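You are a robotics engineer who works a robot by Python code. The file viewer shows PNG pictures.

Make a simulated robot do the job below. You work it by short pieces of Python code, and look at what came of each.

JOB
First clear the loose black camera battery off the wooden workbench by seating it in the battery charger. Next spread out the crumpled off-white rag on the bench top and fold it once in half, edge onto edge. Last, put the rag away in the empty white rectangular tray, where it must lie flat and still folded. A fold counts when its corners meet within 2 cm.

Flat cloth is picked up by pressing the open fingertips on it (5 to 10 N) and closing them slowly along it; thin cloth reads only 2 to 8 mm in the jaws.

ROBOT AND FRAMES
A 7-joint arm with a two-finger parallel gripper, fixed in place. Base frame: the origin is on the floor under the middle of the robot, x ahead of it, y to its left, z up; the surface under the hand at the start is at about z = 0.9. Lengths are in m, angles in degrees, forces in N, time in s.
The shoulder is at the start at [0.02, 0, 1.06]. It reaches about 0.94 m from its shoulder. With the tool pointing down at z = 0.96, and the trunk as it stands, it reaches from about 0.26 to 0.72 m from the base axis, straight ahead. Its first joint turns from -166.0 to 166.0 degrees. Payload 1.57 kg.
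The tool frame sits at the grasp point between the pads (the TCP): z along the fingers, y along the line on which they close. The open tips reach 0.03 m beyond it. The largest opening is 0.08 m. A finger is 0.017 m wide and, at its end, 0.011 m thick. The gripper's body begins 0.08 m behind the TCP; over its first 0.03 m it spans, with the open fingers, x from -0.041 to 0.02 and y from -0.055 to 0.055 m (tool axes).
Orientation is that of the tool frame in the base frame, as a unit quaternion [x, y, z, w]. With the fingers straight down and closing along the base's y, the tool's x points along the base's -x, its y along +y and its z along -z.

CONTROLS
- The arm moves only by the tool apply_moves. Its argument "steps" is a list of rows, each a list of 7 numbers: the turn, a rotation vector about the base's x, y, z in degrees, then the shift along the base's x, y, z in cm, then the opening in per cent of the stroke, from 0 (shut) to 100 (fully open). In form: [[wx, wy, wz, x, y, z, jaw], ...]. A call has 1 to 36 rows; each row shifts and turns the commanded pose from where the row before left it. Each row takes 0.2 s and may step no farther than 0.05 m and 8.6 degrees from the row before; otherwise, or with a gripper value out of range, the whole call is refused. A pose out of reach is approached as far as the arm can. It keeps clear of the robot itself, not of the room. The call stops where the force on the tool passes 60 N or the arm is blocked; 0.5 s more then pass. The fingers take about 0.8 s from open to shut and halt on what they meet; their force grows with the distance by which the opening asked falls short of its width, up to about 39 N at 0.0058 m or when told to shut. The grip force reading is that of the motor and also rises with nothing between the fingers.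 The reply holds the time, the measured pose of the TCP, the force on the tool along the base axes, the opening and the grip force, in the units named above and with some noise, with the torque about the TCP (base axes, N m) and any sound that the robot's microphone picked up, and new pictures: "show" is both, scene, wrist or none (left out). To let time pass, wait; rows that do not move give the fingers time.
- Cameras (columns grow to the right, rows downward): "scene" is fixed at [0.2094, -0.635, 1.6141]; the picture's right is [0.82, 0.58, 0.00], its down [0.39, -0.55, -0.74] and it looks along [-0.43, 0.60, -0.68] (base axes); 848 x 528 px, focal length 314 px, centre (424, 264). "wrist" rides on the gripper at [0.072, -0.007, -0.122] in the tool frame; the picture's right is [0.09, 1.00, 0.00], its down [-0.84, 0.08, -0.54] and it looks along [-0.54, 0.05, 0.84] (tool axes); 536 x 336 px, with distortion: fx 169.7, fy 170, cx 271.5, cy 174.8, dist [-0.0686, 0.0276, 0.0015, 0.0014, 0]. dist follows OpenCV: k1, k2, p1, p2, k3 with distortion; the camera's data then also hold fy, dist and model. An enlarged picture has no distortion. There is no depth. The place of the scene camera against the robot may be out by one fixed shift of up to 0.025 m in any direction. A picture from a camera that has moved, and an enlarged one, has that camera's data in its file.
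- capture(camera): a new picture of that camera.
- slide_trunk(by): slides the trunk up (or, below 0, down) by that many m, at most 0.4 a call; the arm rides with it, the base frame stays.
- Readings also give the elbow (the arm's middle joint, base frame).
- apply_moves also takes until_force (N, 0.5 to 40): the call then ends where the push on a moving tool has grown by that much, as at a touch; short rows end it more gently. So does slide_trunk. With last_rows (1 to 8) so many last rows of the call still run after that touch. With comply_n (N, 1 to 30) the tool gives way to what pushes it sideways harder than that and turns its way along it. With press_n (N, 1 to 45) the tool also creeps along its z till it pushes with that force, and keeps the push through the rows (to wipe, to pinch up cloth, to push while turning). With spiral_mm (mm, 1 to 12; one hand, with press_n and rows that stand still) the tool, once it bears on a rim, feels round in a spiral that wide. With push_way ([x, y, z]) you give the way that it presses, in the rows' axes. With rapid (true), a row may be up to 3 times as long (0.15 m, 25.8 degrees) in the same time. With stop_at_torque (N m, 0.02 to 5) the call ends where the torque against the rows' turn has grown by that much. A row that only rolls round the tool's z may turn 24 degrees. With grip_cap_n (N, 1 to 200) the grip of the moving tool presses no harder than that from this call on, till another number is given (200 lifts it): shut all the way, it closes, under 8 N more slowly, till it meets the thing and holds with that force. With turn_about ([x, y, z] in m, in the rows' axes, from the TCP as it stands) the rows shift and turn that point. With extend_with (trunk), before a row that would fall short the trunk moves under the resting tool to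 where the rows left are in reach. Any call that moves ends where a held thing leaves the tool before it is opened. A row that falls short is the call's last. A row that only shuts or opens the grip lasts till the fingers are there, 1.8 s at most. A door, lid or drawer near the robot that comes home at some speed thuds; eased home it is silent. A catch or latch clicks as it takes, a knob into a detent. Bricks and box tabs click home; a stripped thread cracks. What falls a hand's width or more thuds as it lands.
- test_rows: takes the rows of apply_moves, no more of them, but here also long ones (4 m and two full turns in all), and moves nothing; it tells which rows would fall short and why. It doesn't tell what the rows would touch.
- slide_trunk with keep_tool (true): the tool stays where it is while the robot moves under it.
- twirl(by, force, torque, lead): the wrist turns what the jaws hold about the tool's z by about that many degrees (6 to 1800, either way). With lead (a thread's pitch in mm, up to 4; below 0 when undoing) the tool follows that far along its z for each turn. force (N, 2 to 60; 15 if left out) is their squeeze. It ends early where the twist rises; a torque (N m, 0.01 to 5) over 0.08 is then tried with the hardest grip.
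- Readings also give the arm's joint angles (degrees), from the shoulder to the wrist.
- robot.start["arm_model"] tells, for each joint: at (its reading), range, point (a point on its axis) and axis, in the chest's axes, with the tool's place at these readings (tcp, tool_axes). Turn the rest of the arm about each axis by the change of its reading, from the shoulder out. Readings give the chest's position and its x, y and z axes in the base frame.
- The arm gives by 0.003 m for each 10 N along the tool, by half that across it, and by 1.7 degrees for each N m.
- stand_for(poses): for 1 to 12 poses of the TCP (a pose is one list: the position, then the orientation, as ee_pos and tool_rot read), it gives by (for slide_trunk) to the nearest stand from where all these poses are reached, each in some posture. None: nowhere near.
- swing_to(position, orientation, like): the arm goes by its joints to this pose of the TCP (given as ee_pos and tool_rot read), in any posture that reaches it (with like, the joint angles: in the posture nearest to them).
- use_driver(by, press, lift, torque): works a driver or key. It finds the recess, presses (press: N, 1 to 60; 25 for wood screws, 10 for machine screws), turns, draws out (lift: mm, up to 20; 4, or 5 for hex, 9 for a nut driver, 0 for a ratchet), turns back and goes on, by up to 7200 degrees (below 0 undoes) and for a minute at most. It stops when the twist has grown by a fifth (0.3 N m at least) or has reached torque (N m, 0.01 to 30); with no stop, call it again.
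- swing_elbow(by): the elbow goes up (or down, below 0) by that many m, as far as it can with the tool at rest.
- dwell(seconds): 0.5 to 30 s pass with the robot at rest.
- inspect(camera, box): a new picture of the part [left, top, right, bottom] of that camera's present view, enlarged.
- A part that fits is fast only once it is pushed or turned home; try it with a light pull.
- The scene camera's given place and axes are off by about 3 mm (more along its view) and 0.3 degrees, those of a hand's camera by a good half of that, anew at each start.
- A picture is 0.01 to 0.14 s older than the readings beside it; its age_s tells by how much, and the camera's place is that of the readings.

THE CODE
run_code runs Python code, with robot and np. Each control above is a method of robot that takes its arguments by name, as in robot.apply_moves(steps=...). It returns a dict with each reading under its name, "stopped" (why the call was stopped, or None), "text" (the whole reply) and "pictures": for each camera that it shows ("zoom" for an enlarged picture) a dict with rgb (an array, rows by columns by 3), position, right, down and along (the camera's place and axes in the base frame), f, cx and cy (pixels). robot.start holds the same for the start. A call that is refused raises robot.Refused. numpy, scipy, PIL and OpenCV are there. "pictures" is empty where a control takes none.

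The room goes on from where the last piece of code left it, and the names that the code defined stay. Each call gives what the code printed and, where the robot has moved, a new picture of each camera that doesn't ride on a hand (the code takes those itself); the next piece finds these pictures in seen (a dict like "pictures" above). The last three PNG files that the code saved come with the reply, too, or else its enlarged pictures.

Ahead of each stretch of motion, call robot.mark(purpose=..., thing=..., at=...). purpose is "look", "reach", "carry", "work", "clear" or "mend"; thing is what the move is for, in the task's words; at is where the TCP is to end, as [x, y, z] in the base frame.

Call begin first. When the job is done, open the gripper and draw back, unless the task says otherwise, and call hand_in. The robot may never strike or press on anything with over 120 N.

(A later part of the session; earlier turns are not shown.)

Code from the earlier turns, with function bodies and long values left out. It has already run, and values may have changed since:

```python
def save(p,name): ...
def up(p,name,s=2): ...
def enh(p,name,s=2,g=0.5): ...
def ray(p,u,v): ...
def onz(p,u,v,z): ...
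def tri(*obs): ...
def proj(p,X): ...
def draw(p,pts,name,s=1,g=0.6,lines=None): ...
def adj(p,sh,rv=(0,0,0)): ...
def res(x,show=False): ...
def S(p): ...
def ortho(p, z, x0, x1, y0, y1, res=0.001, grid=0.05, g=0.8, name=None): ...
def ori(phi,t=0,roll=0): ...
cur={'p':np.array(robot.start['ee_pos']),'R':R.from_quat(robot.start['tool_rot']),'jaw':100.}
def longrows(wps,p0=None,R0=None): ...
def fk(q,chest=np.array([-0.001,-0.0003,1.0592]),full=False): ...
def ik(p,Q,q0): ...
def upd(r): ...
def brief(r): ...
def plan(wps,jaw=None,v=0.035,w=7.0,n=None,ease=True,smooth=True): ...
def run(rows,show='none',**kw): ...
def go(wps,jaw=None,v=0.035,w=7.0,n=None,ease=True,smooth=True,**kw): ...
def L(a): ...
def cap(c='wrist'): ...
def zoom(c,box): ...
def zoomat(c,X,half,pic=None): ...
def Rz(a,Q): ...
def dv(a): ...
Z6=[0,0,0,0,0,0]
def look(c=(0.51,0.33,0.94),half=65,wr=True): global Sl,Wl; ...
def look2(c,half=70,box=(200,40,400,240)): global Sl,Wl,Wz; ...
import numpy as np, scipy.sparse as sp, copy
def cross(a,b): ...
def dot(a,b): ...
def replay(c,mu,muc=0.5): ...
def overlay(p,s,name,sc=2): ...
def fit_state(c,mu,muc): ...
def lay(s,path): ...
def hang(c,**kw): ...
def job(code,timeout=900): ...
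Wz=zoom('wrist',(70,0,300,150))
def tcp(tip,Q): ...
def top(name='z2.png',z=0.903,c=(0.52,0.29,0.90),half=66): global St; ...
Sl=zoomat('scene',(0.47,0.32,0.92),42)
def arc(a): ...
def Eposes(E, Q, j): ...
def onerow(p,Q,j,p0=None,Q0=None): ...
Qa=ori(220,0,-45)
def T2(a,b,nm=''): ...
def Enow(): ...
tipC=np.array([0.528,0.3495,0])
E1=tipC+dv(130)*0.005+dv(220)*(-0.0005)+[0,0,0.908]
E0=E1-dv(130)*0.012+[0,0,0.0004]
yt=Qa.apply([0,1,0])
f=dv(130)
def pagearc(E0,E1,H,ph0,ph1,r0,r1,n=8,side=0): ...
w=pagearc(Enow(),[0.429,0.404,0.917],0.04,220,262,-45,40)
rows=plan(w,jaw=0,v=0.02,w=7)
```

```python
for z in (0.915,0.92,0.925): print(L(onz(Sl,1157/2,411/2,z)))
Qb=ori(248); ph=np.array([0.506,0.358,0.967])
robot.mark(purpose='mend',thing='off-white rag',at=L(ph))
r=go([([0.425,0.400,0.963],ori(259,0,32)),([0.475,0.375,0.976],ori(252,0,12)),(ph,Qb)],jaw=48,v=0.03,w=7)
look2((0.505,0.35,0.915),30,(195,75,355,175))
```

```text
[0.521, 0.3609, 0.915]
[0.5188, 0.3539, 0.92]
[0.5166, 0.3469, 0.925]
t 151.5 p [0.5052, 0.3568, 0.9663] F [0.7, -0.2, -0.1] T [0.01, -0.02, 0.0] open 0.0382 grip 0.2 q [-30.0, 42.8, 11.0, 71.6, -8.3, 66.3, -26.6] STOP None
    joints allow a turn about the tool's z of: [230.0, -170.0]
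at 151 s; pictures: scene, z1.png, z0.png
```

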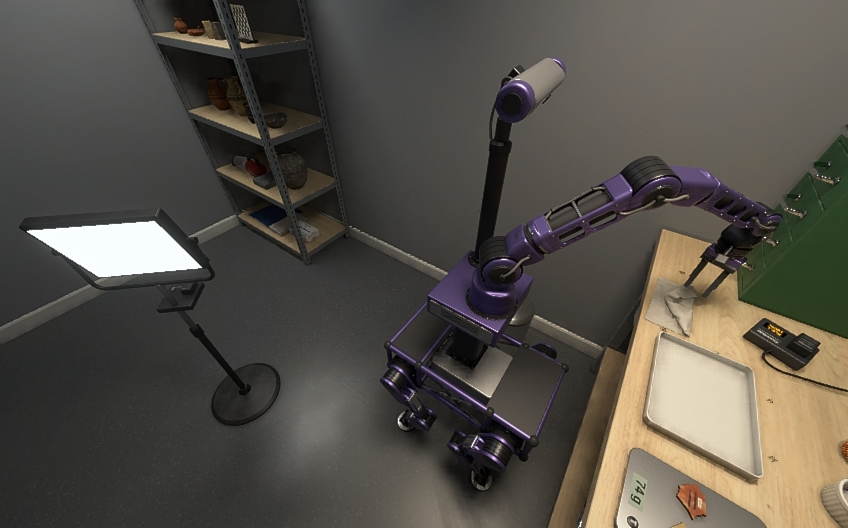

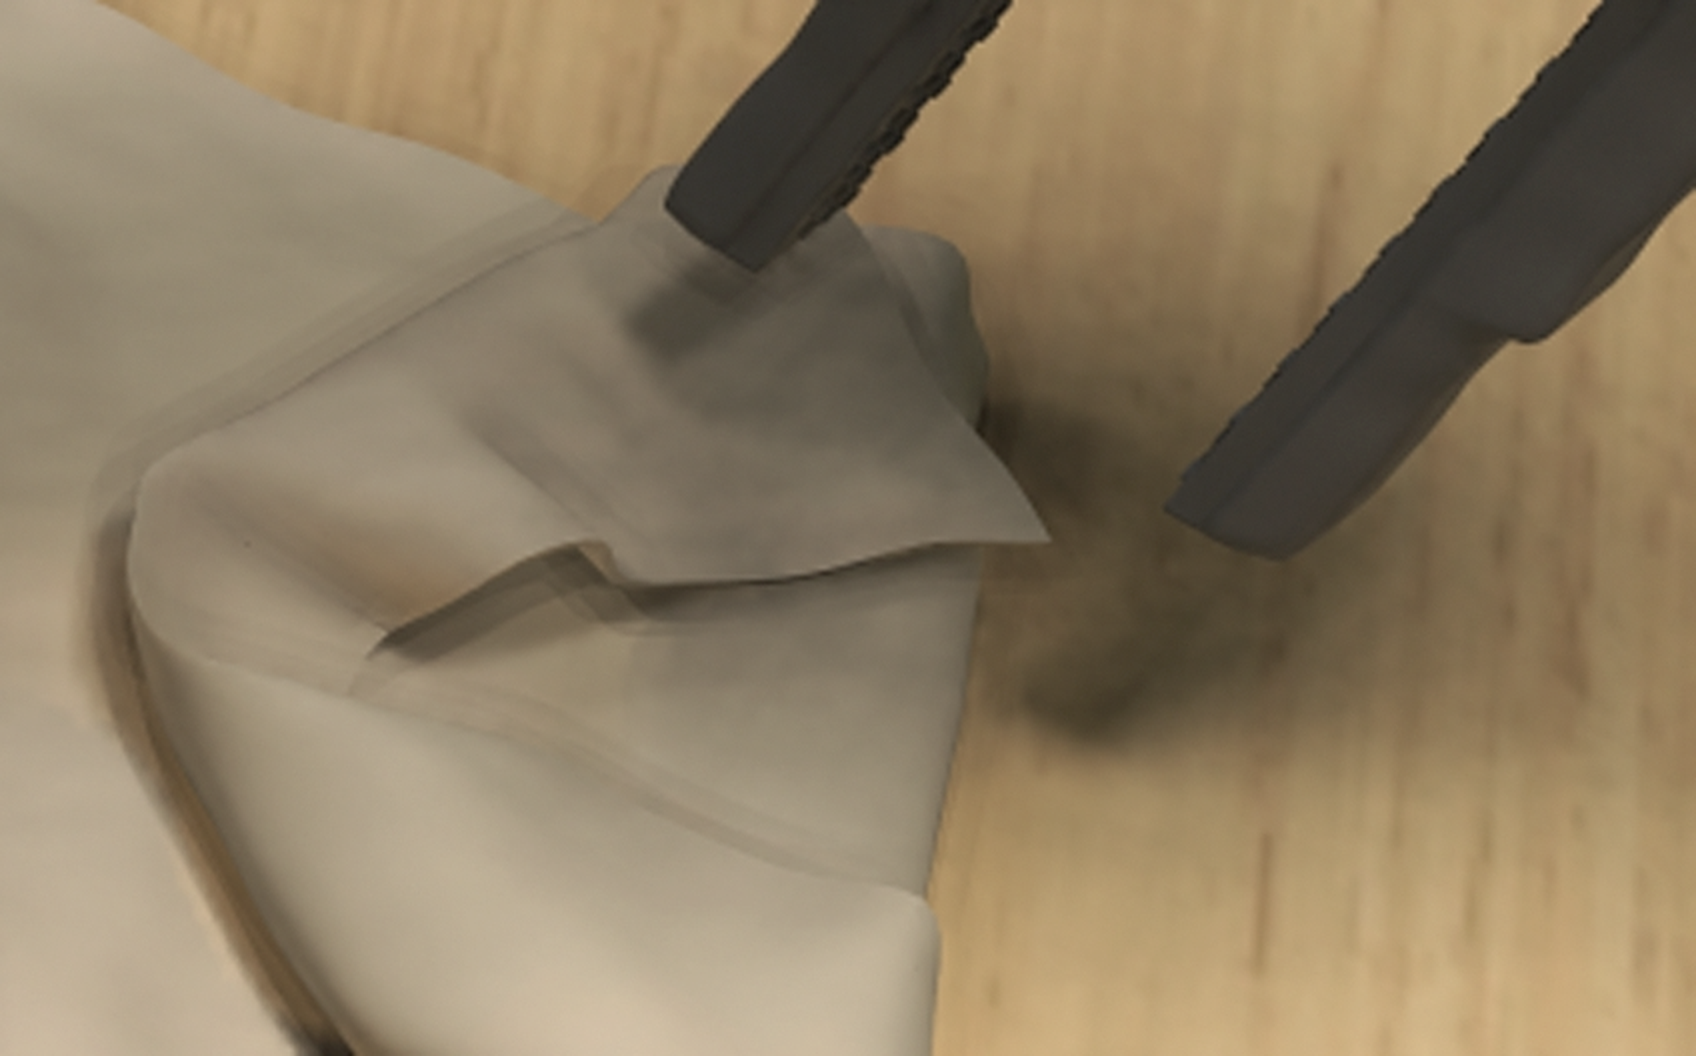

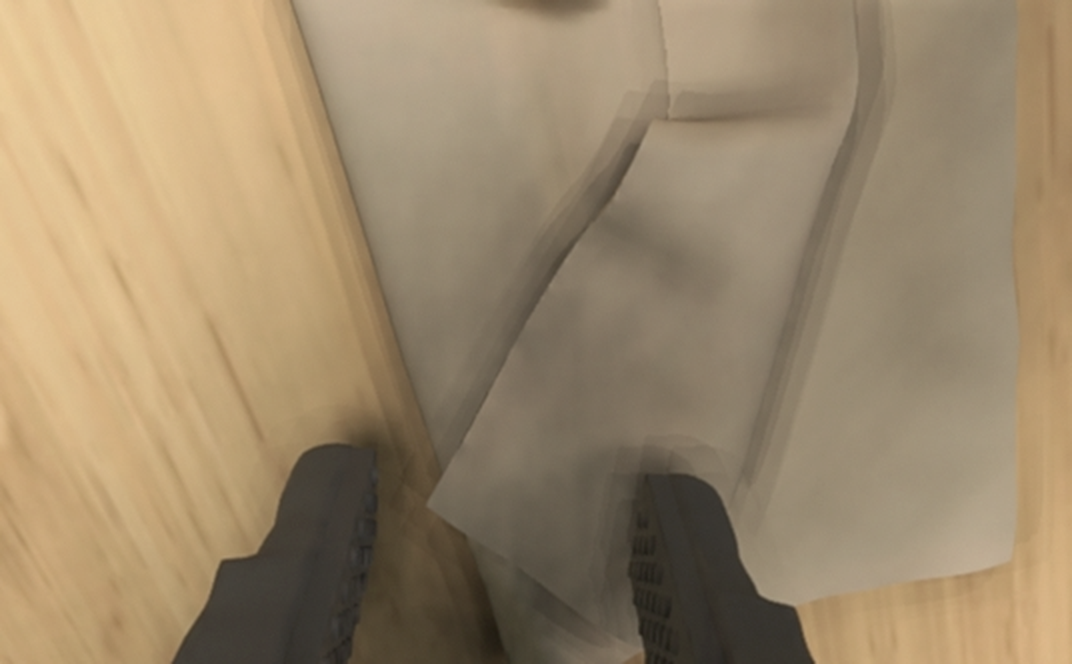

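```python
C3=T2((1050,541),(427,505),'C3'); T2((1166,510),(377,447),'outE'); T2((755,272),(645,475),'inE'); T2((622,583),(600,210),'kink'); T2((590,542),(652,120),'arch')
# edge curves: intersect each scene ray with the wrist edge polyline
def edge3(sp,wl,nm):
    wl=np.array(wl,float); t=np.linspace(0,len(wl)-1,200); W=np.c_[np.interp(t,range(len(wl)),wl[:,0]),np.interp(t,range(len(wl)),wl[:,1])]
    for a in sp:
        b=min((( np.linalg.norm(e[0]),X) for X,e in (tri((Sl,a[0]/2,a[1]/2),(Wz,u/2,v/2)) for u,v in W)),key=lambda q:q[0]); print(nm,a,L(b[1]),round(b[0],4))
edge3([(930,545),(800,577),(700,583)],[(427,505),(470,430),(510,350),(560,268),(600,210)],'half')
edge3([(1010,475),(950,400),(900,315)],[(427,505),(470,540),(540,585),(610,640)],'side')
```

```text
C3 [0.5216, 0.359, 0.9161] [ 0.0005 -0.0001  0.0001] tool [-0.0082, -0.0143, 0.0502]
outE [0.5208, 0.3388, 0.9393] [ 0.0002 -0.      0.    ] tool [0.0108, -0.0212, 0.0271]
inE [0.4845, 0.3549, 0.9381] [ 0.0008 -0.0003 -0.0001] tool [0.0095, 0.0186, 0.0282]
kink [0.4825, 0.3207, 0.9199] [-0.0003  0.0001  0.    ] tool [0.0419, 0.0076, 0.0465]
arch [0.4743, 0.3095, 0.9318] [-0.0008  0.0003  0.0001] tool [0.0554, 0.011, 0.0345]
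half (930, 545) [0.5089, 0.3452, 0.9202] 0.0
half (800, 577) [0.499, 0.3356, 0.9175] 0.0
half (700, 583) [0.4902, 0.3275, 0.9182] 0.0
side (1010, 475) [0.5169, 0.3675, 0.9163] 0.0
side (950, 400) [0.5105, 0.3751, 0.9174] 0.0
side (900, 315) [0.5041, 0.3823, 0.9205] 0.0
at 151 s; pictures: none, as the robot has not moved
```

```python
Qb=ori(260); pg=np.array([0.521,0.361,0.938])+dv(172)*0.0135
robot.mark(purpose='mend',thing='off-white rag',at=L(pg))
r=go([(pg+[0,0,0.014],ori(257)),(pg,Qb)],jaw=48,v=0.009,w=5)
look2((0.505,0.35,0.915),30,(195,75,355,175))
```

```text
t 152.8 p [0.5104, 0.3639, 0.9394] F [-0.2, -1.0, 0.4] T [0.0, 0.0, 0.03] open 0.0382 grip 0.0 q [-29.0, 45.9, 13.2, 71.3, -10.7, 64.2, -36.7] STOP None
    joints allow a turn about the tool's z of: [240.0, -150.0]
at 153 s; pictures: scene, z1.png, z0.png
```

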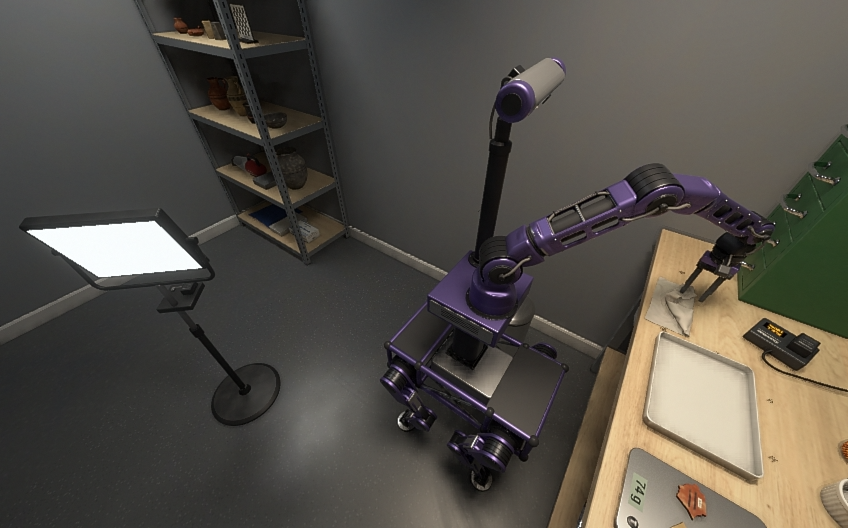

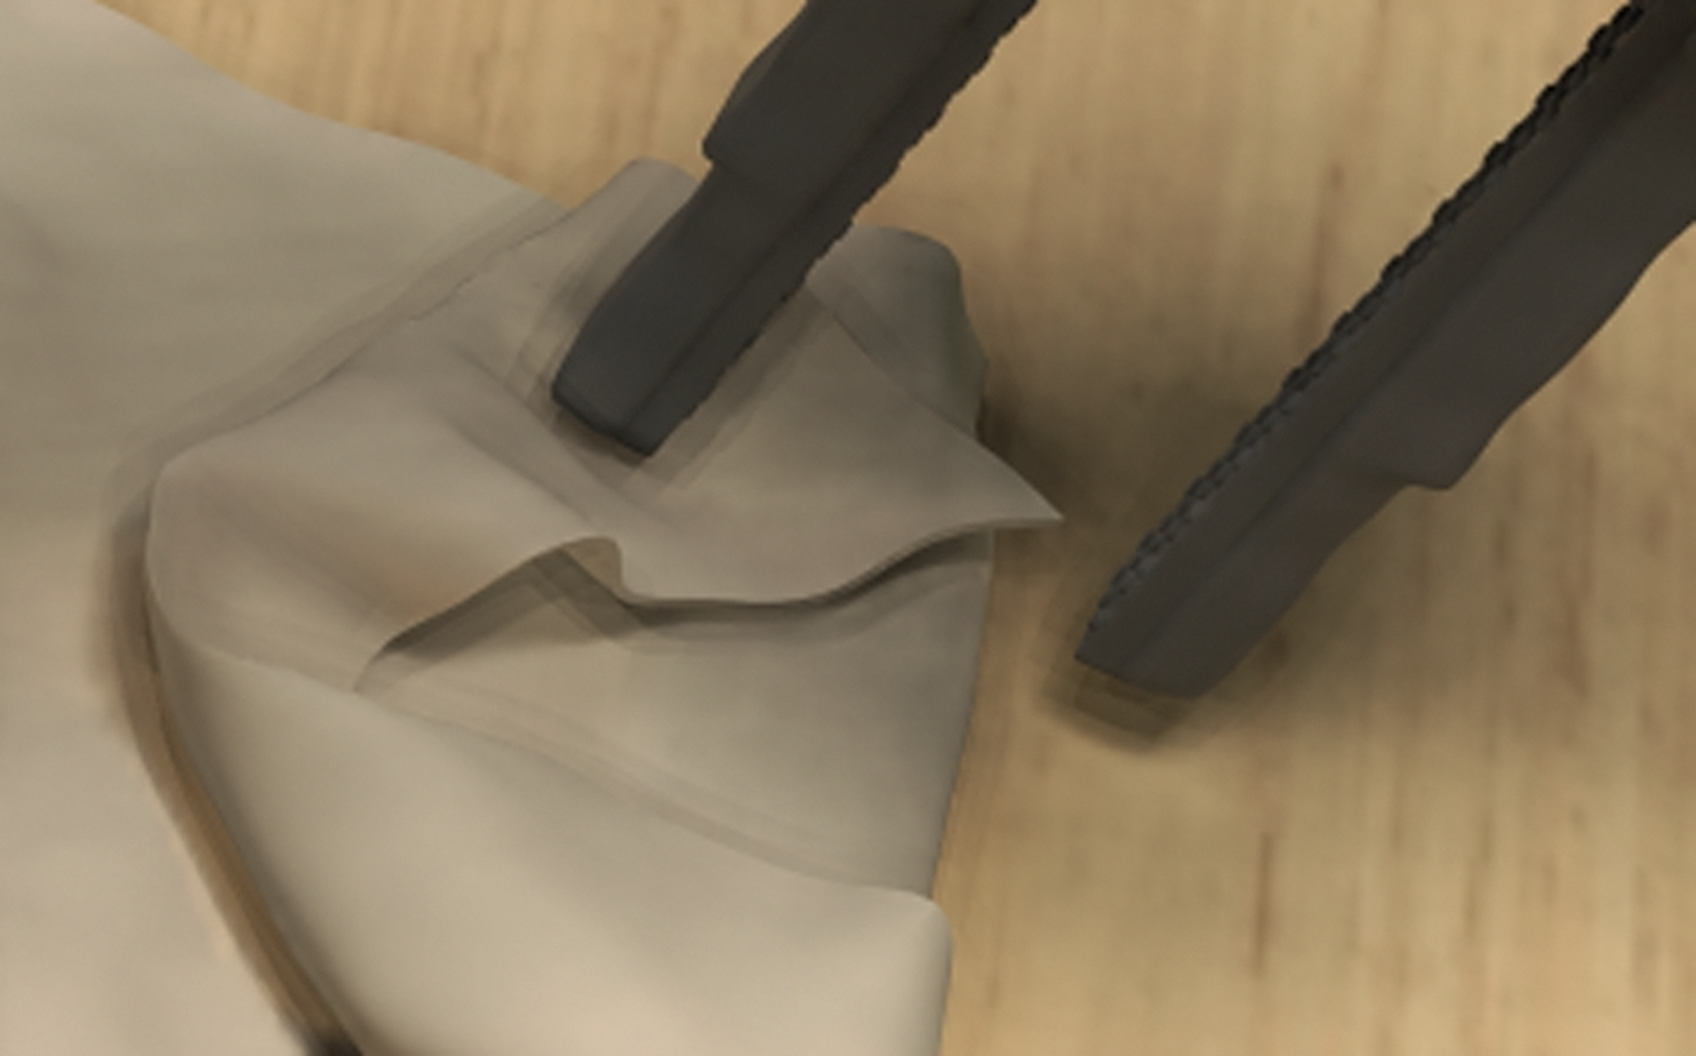

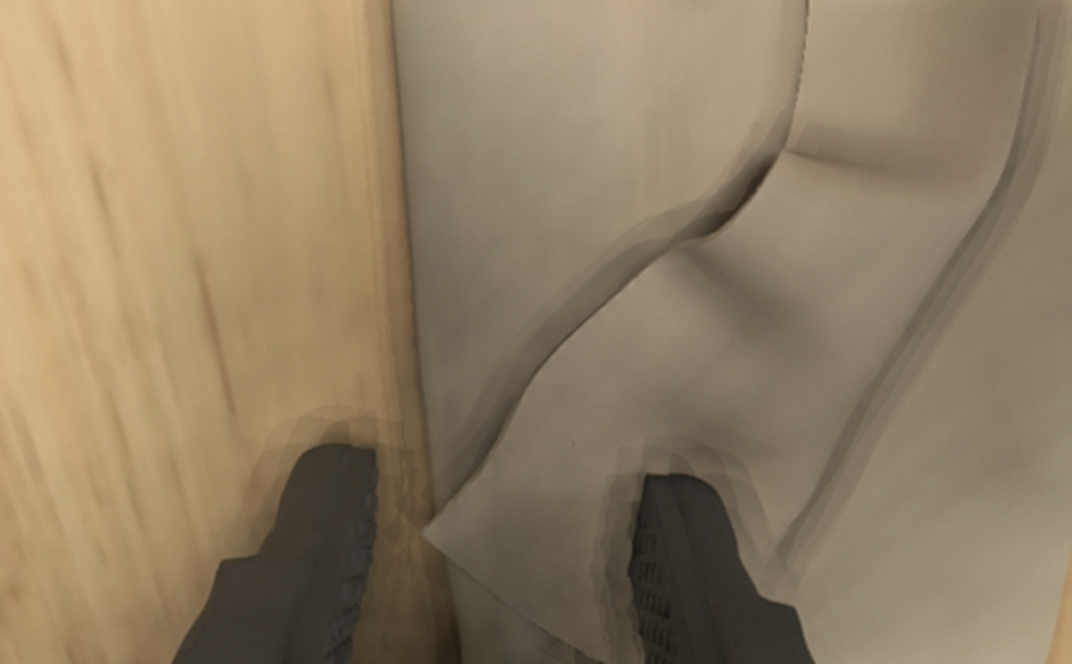

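```python
C3=T2((1062,519),(421,532),'C3'); T2((1076,657),(377,450),'outE'); T2((652,456),(645,475),'inE')
edge3([(960,535),(830,595),(720,602)],[(421,532),(482,468),(515,410),(540,368),(600,308),(670,248)],'half')
edge3([(970,650),(950,780)],[(440,560),(430,480),(415,300),(405,150),(392,0)],'fold')
```

```text
C3 [0.5217, 0.3586, 0.9193] [ 0.0012 -0.0004 -0.    ] tool [0.0032, -0.012, 0.0201]
outE [0.5277, 0.3491, 0.9103] [ 0.001  -0.0003  0.0001] tool [0.0114, -0.0197, 0.0291]
inE [0.4888, 0.3572, 0.9092] [ 0.001  -0.0005 -0.0003] tool [0.0104, 0.02, 0.0302]
half (960, 535) [0.5091, 0.341, 0.9258] 0.0
half (830, 595) [0.5017, 0.3344, 0.9176] 0.0
half (720, 602) [0.4925, 0.3269, 0.9173] 0.0
fold (970, 650) [0.5235, 0.3634, 0.896] 0.0
fold (950, 780) [0.5221, 0.3383, 0.8977] 0.0
at 153 s; pictures: none, as the robot has not moved
```

```python
r=run([[0,0,0,0,0,0.0,42],[0,0,0,0,0,0.1,36],[0,0,0,0,0,0.1,30],[0,0,0,0,0,0.1,24],[0,0,0,0,0,0.0,18]])
look2((0.505,0.35,0.915),30,(195,75,355,175))
```

```text
t 154.9 p [0.5081, 0.3638, 0.9424] F [-0.2, 0.3, -0.7] T [0.01, -0.02, 0.01] open 0.0131 grip 0.1 q [-29.1, 45.6, 13.3, 71.2, -10.6, 64.5, -36.6] STOP None
    joints allow a turn about the tool's z of: [240.0, -150.0]
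at 155 s; pictures: scene, z1.png, z0.png
```

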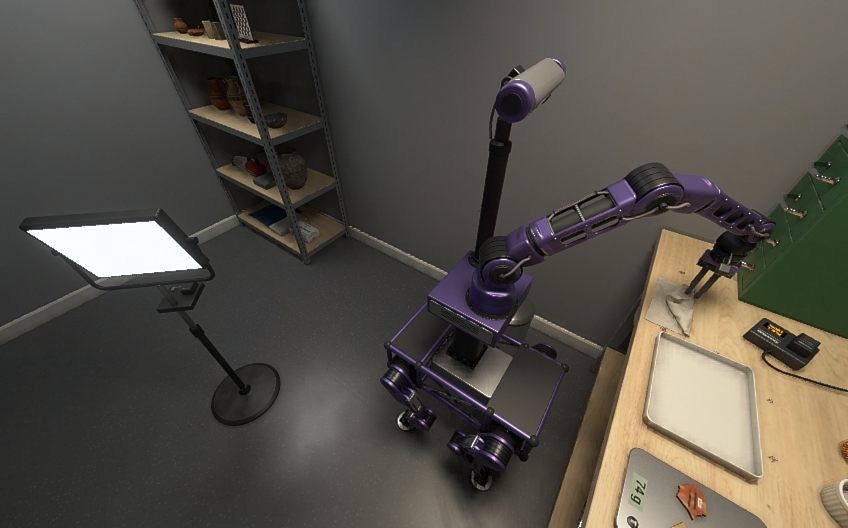

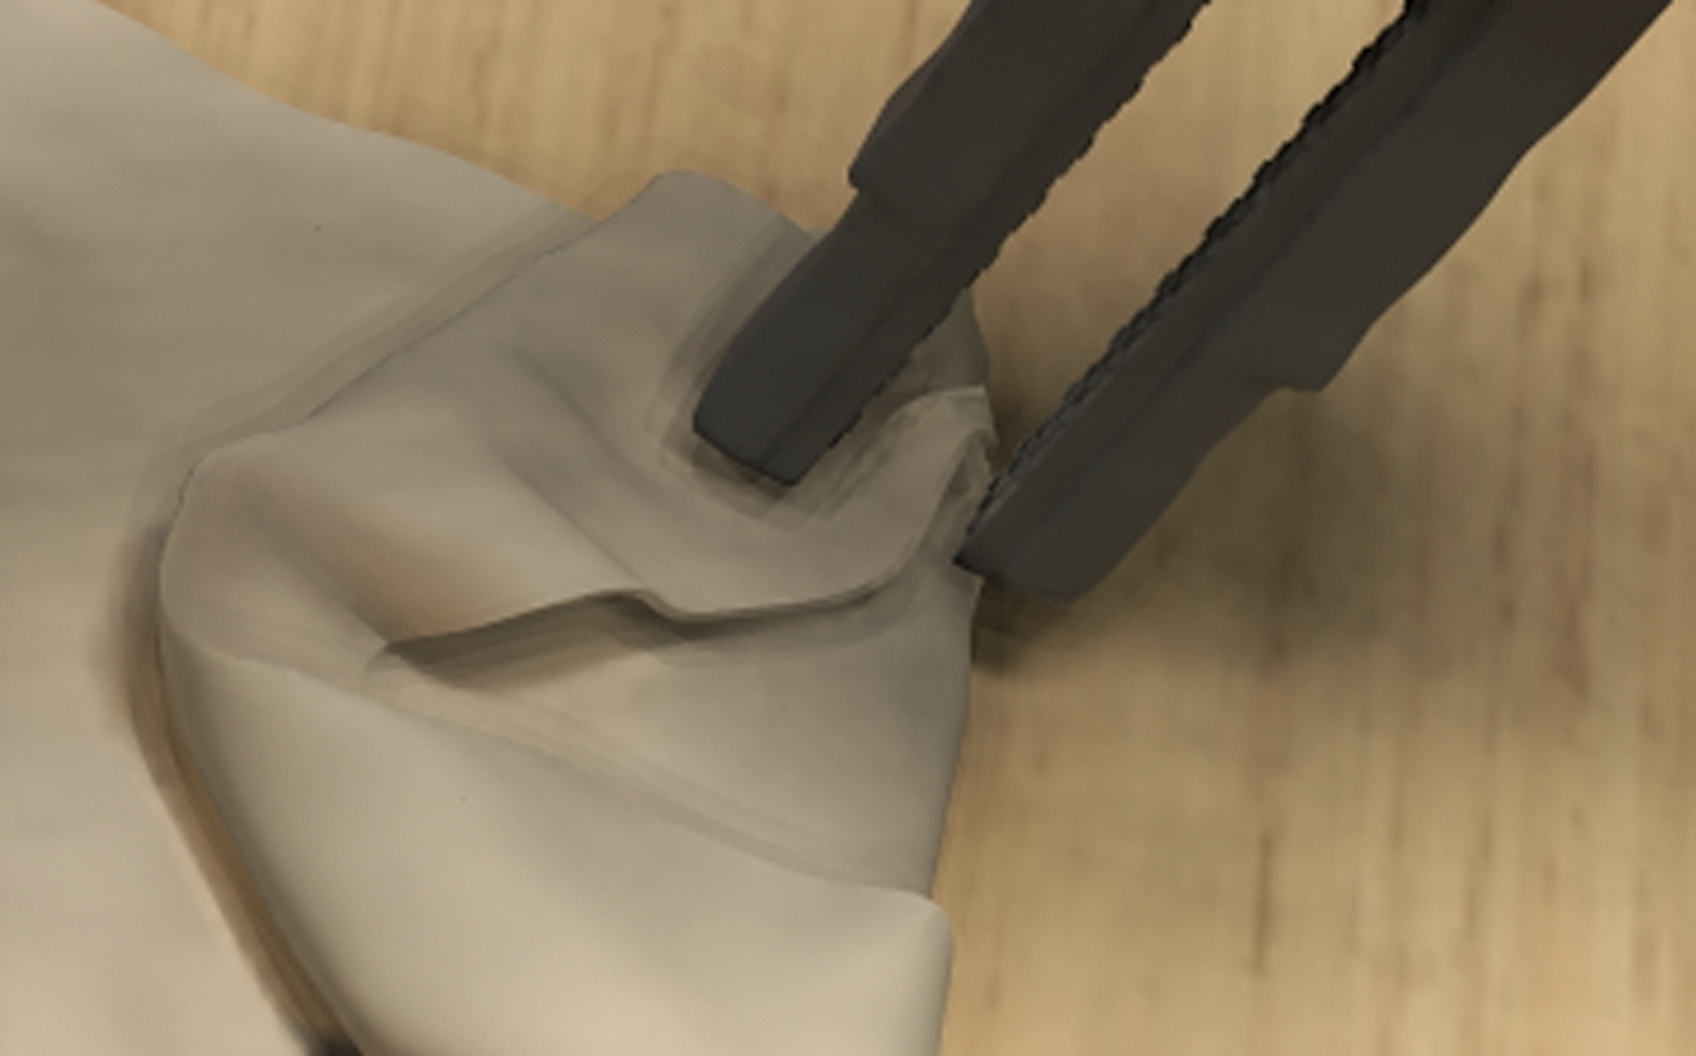

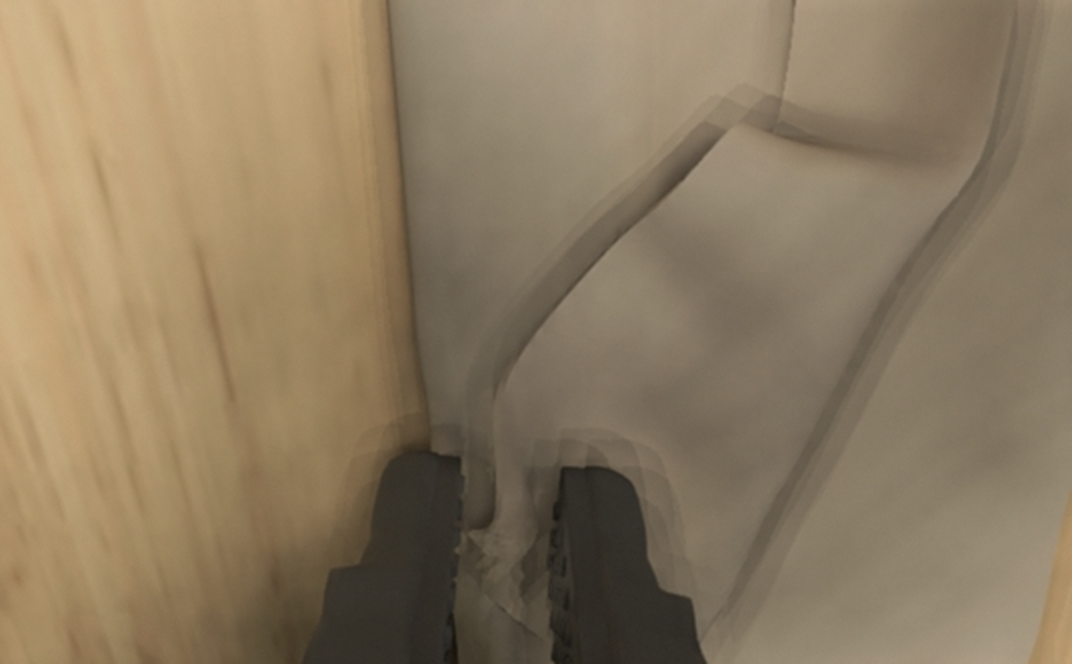

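```python
r=run([[0,0,0,0,0,0.1,12],[0,0,0,0,0,0.05,6],Z6+[0],Z6+[0]])
look2((0.505,0.35,0.915),30,(215,100,325,169))
```

```text
t 156.2 p [0.5085, 0.3646, 0.9445] F [0.2, -0.8, -0.1] T [0.02, 0.0, -0.01] open 0.002 grip 39.1 q [-29.1, 45.5, 13.3, 71.1, -10.6, 64.6, -36.7] STOP None
    mean force: [-0.11, 0.16, -0.04]
    joints allow a turn about the tool's z of: [240.0, -150.0]
at 156 s; pictures: scene, z1.png, z0.png
```

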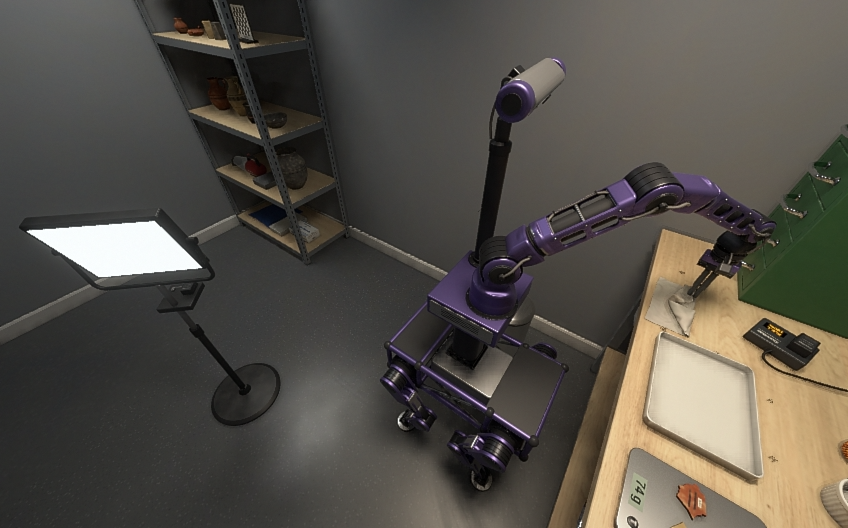

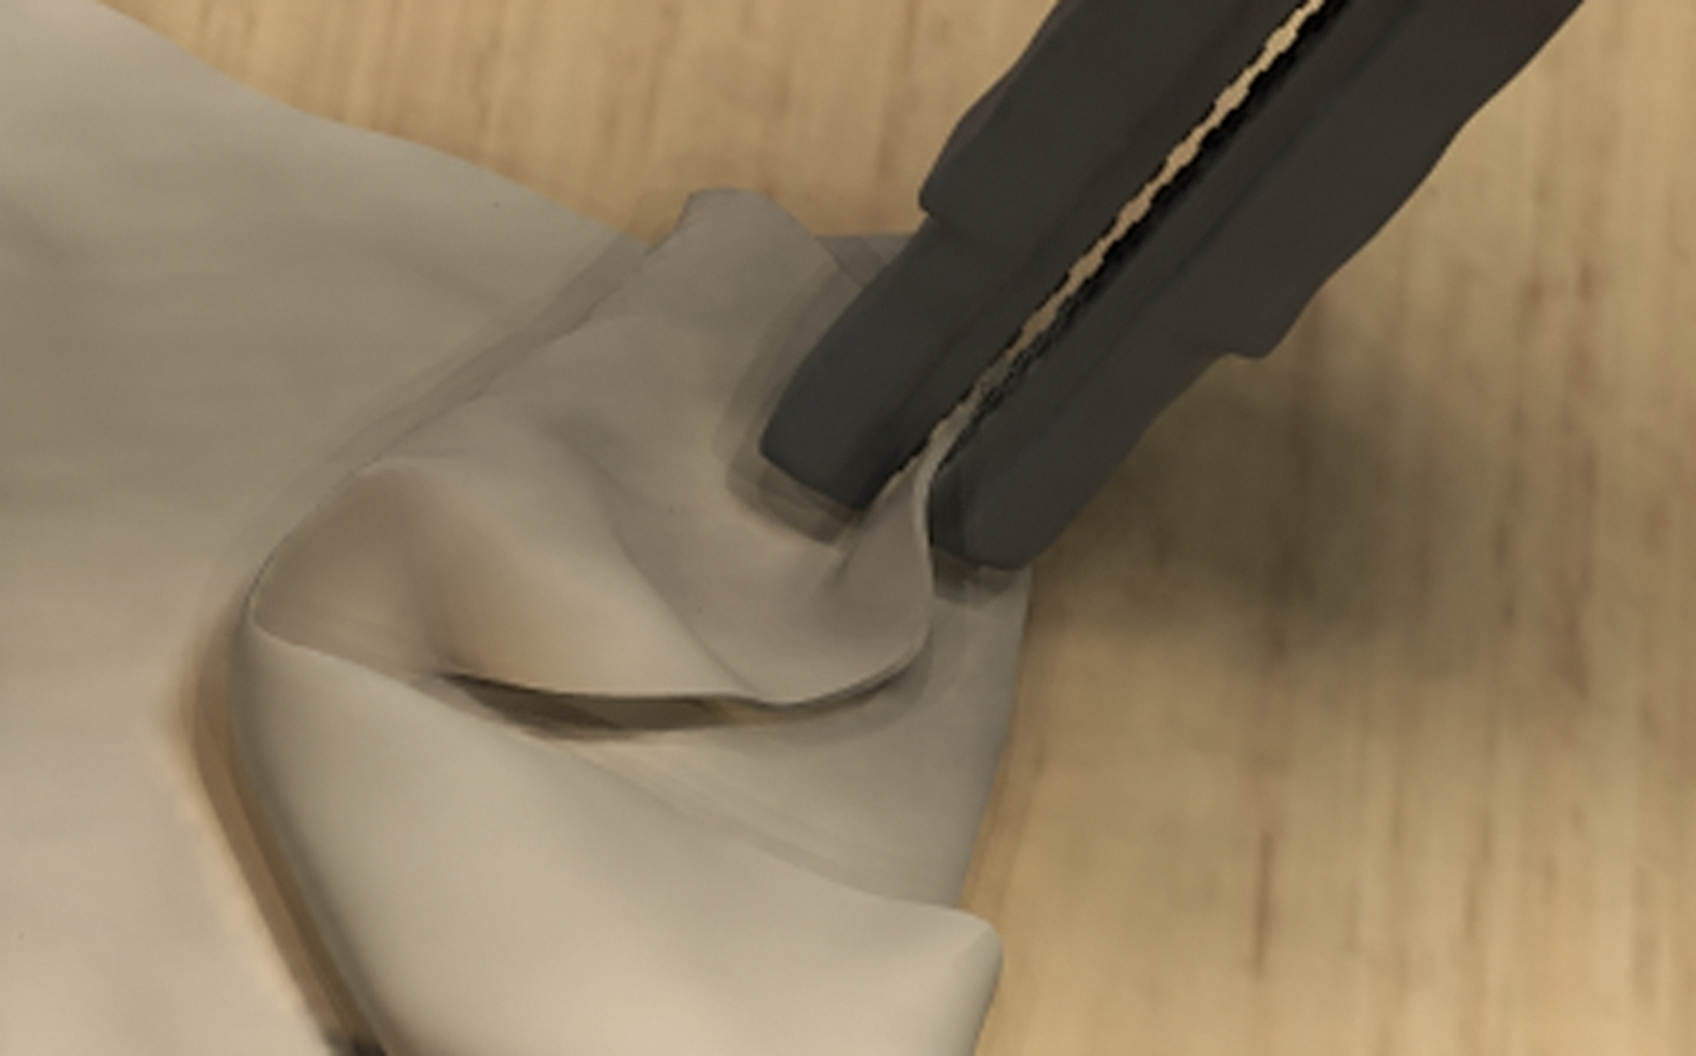

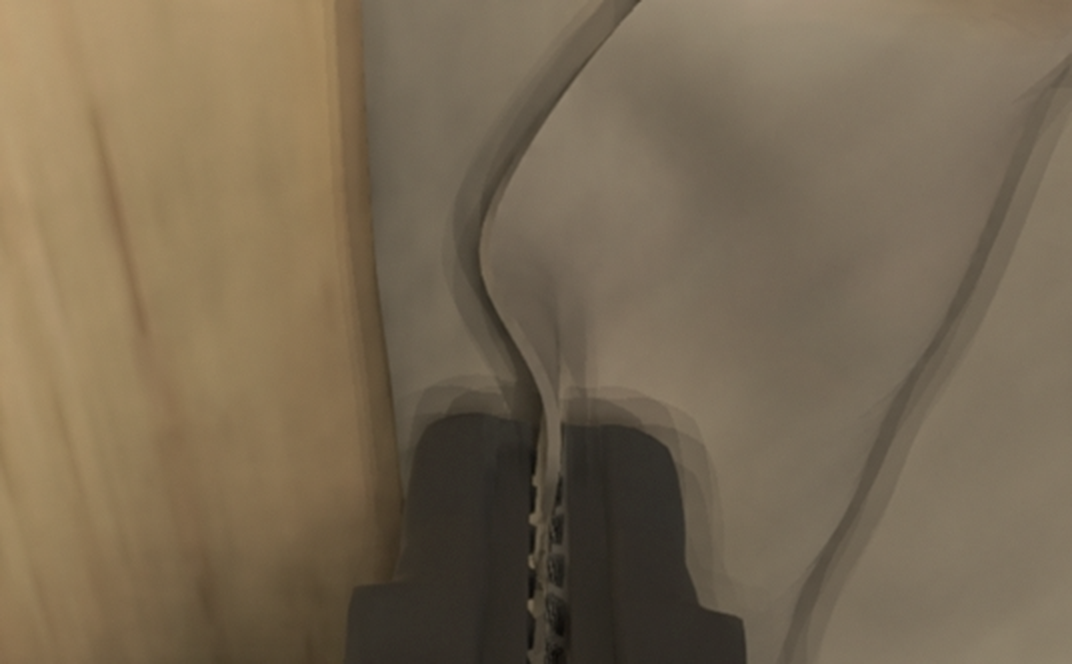

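```python
w=pagearc(Enow(),[0.435,0.392,0.916],0.032,260,226,0,40)
rows=plan(w,jaw=0,v=0.014,w=6); print(len(rows),robot.test_rows(steps=rows)['text'])
robot.mark(purpose='work',thing='off-white rag',at=L(w[-1][0]))
r=run(rows); print(L(Enow()))
look2((0.48,0.30,0.91),52,(140,40,380,190)); top()
```

```text
12 every row is in reach
t 159.6 p [0.4219, 0.4047, 0.9395] F [0.0, -0.1, 0.5] T [-0.02, 0.07, -0.02] open 0.002 grip 39.5 q [-65.6, 45.5, -9.7, 80.7, -34.8, 67.7, 29.4] STOP None
    joints allow a turn about the tool's z of: [200.0, -210.0]
[0.4352, 0.392, 0.9157]
at 160 s; pictures: scene, z1.png, z0.png, z2.png
```

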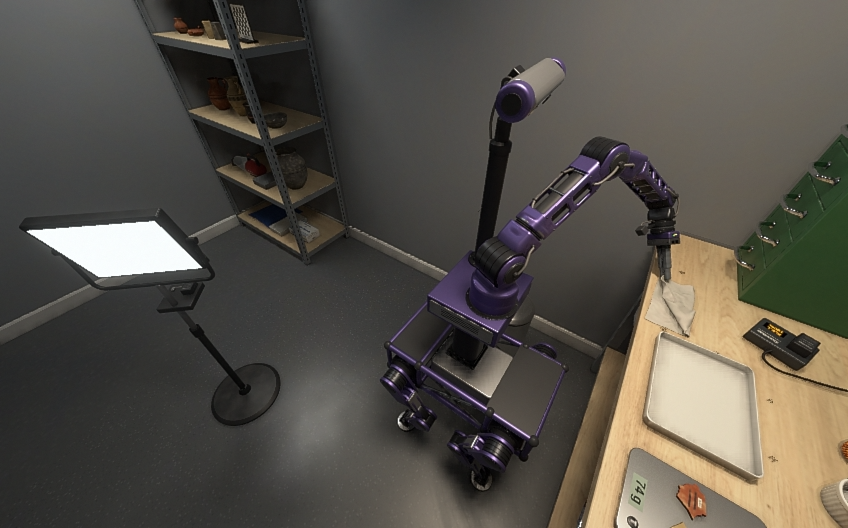

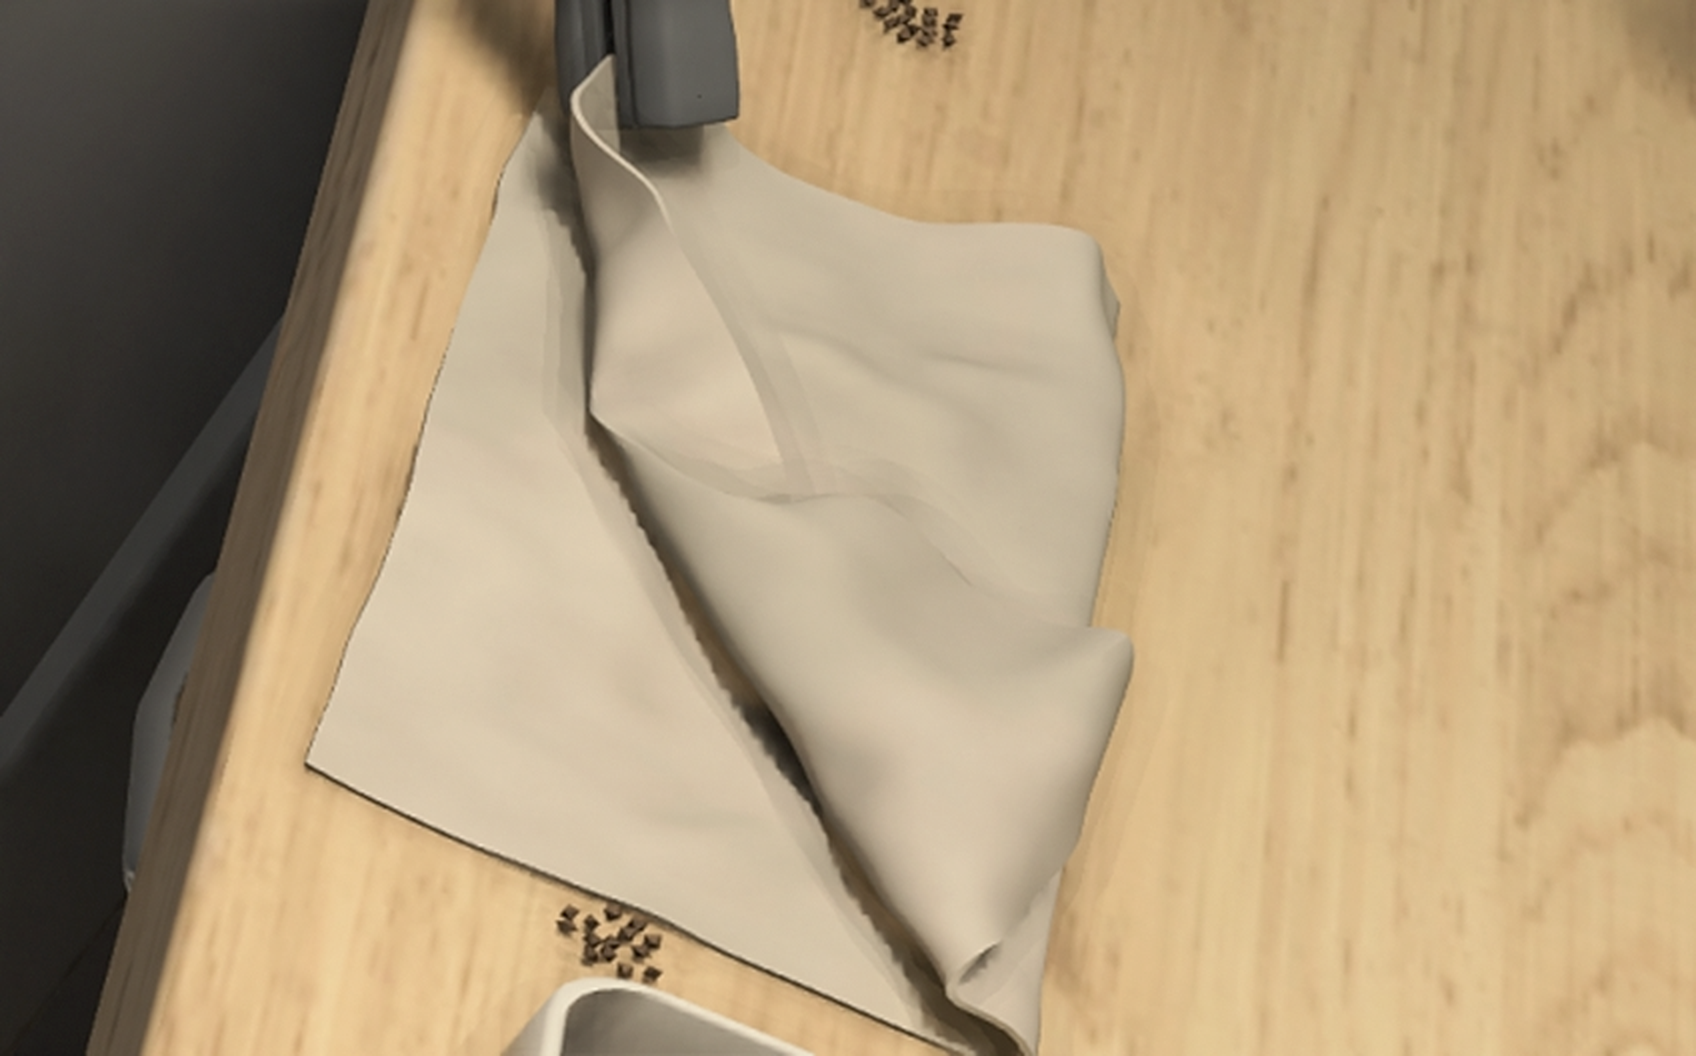

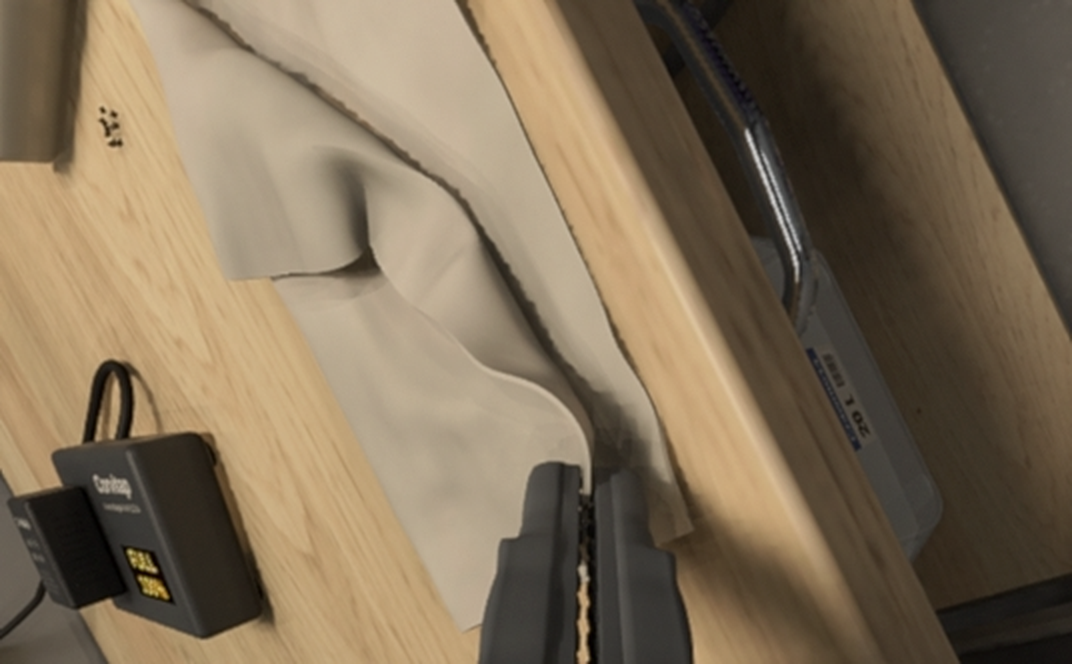

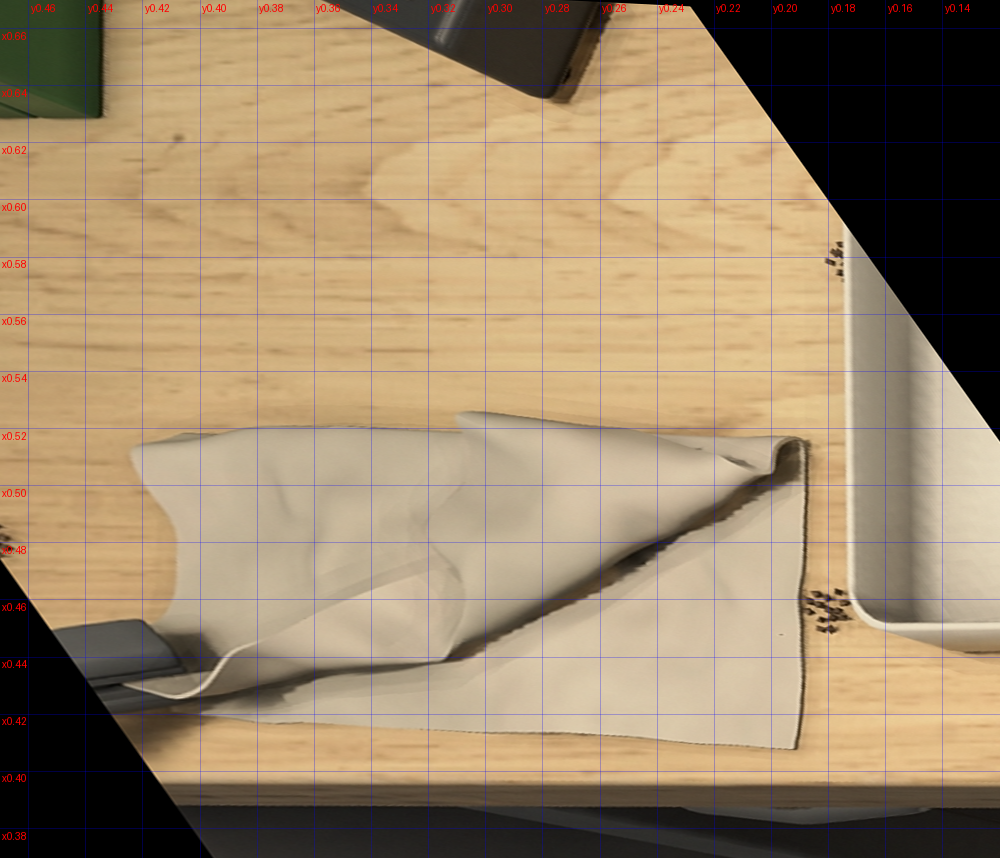

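```python
Q=cur['R']; robot.mark(purpose='work',thing='off-white rag',at=L(tcp([0.431,0.393,0.911],Q)))
r=go([(tcp([0.431,0.393,0.911],Q),Q)],jaw=0,v=0.006)
robot.mark(purpose='clear',thing='off-white rag',at=L(tcp([0.411,0.413,0.925],Q)))
o=dv(136)
rows=[[0,0,0,0,0,0.1,8],[0,0,0,0,0,0.15,13],[0,0,0,0,0,0.0,13]]+[[0,0,0,*(o*d+[0,0,z]),13] for d,z in ((0.3,0),(0.6,0),(0.7,0),(0.7,0.2),(0.5,0.5),(0.2,0.5))]
r=run([[float(x) for x in q] for q in rows]); print(L(Enow()))
look2((0.48,0.30,0.91),52,(140,40,380,190)); top()
```

```text
t 160.8 p [0.4178, 0.4071, 0.9328] F [-0.1, -0.4, -0.3] T [0.01, 0.07, -0.01] open 0.002 grip 39.4 q [-66.1, 45.9, -9.6, 81.2, -34.8, 67.3, 30.3] STOP None
    joints allow a turn about the tool's z of: [200.0, -220.0]
t 162.8 p [0.3946, 0.4275, 0.9487] F [0.1, 0.0, 0.4] T [0.01, 0.01, 0.01] open 0.0108 grip 0.1 q [-68.2, 45.8, -8.7, 78.5, -33.8, 71.2, 30.6] STOP None
    joints allow a turn about the tool's z of: [200.0, -220.0]
[0.4055, 0.4171, 0.9222]
at 163 s; pictures: scene, z1.png, z0.png, z2.png
```

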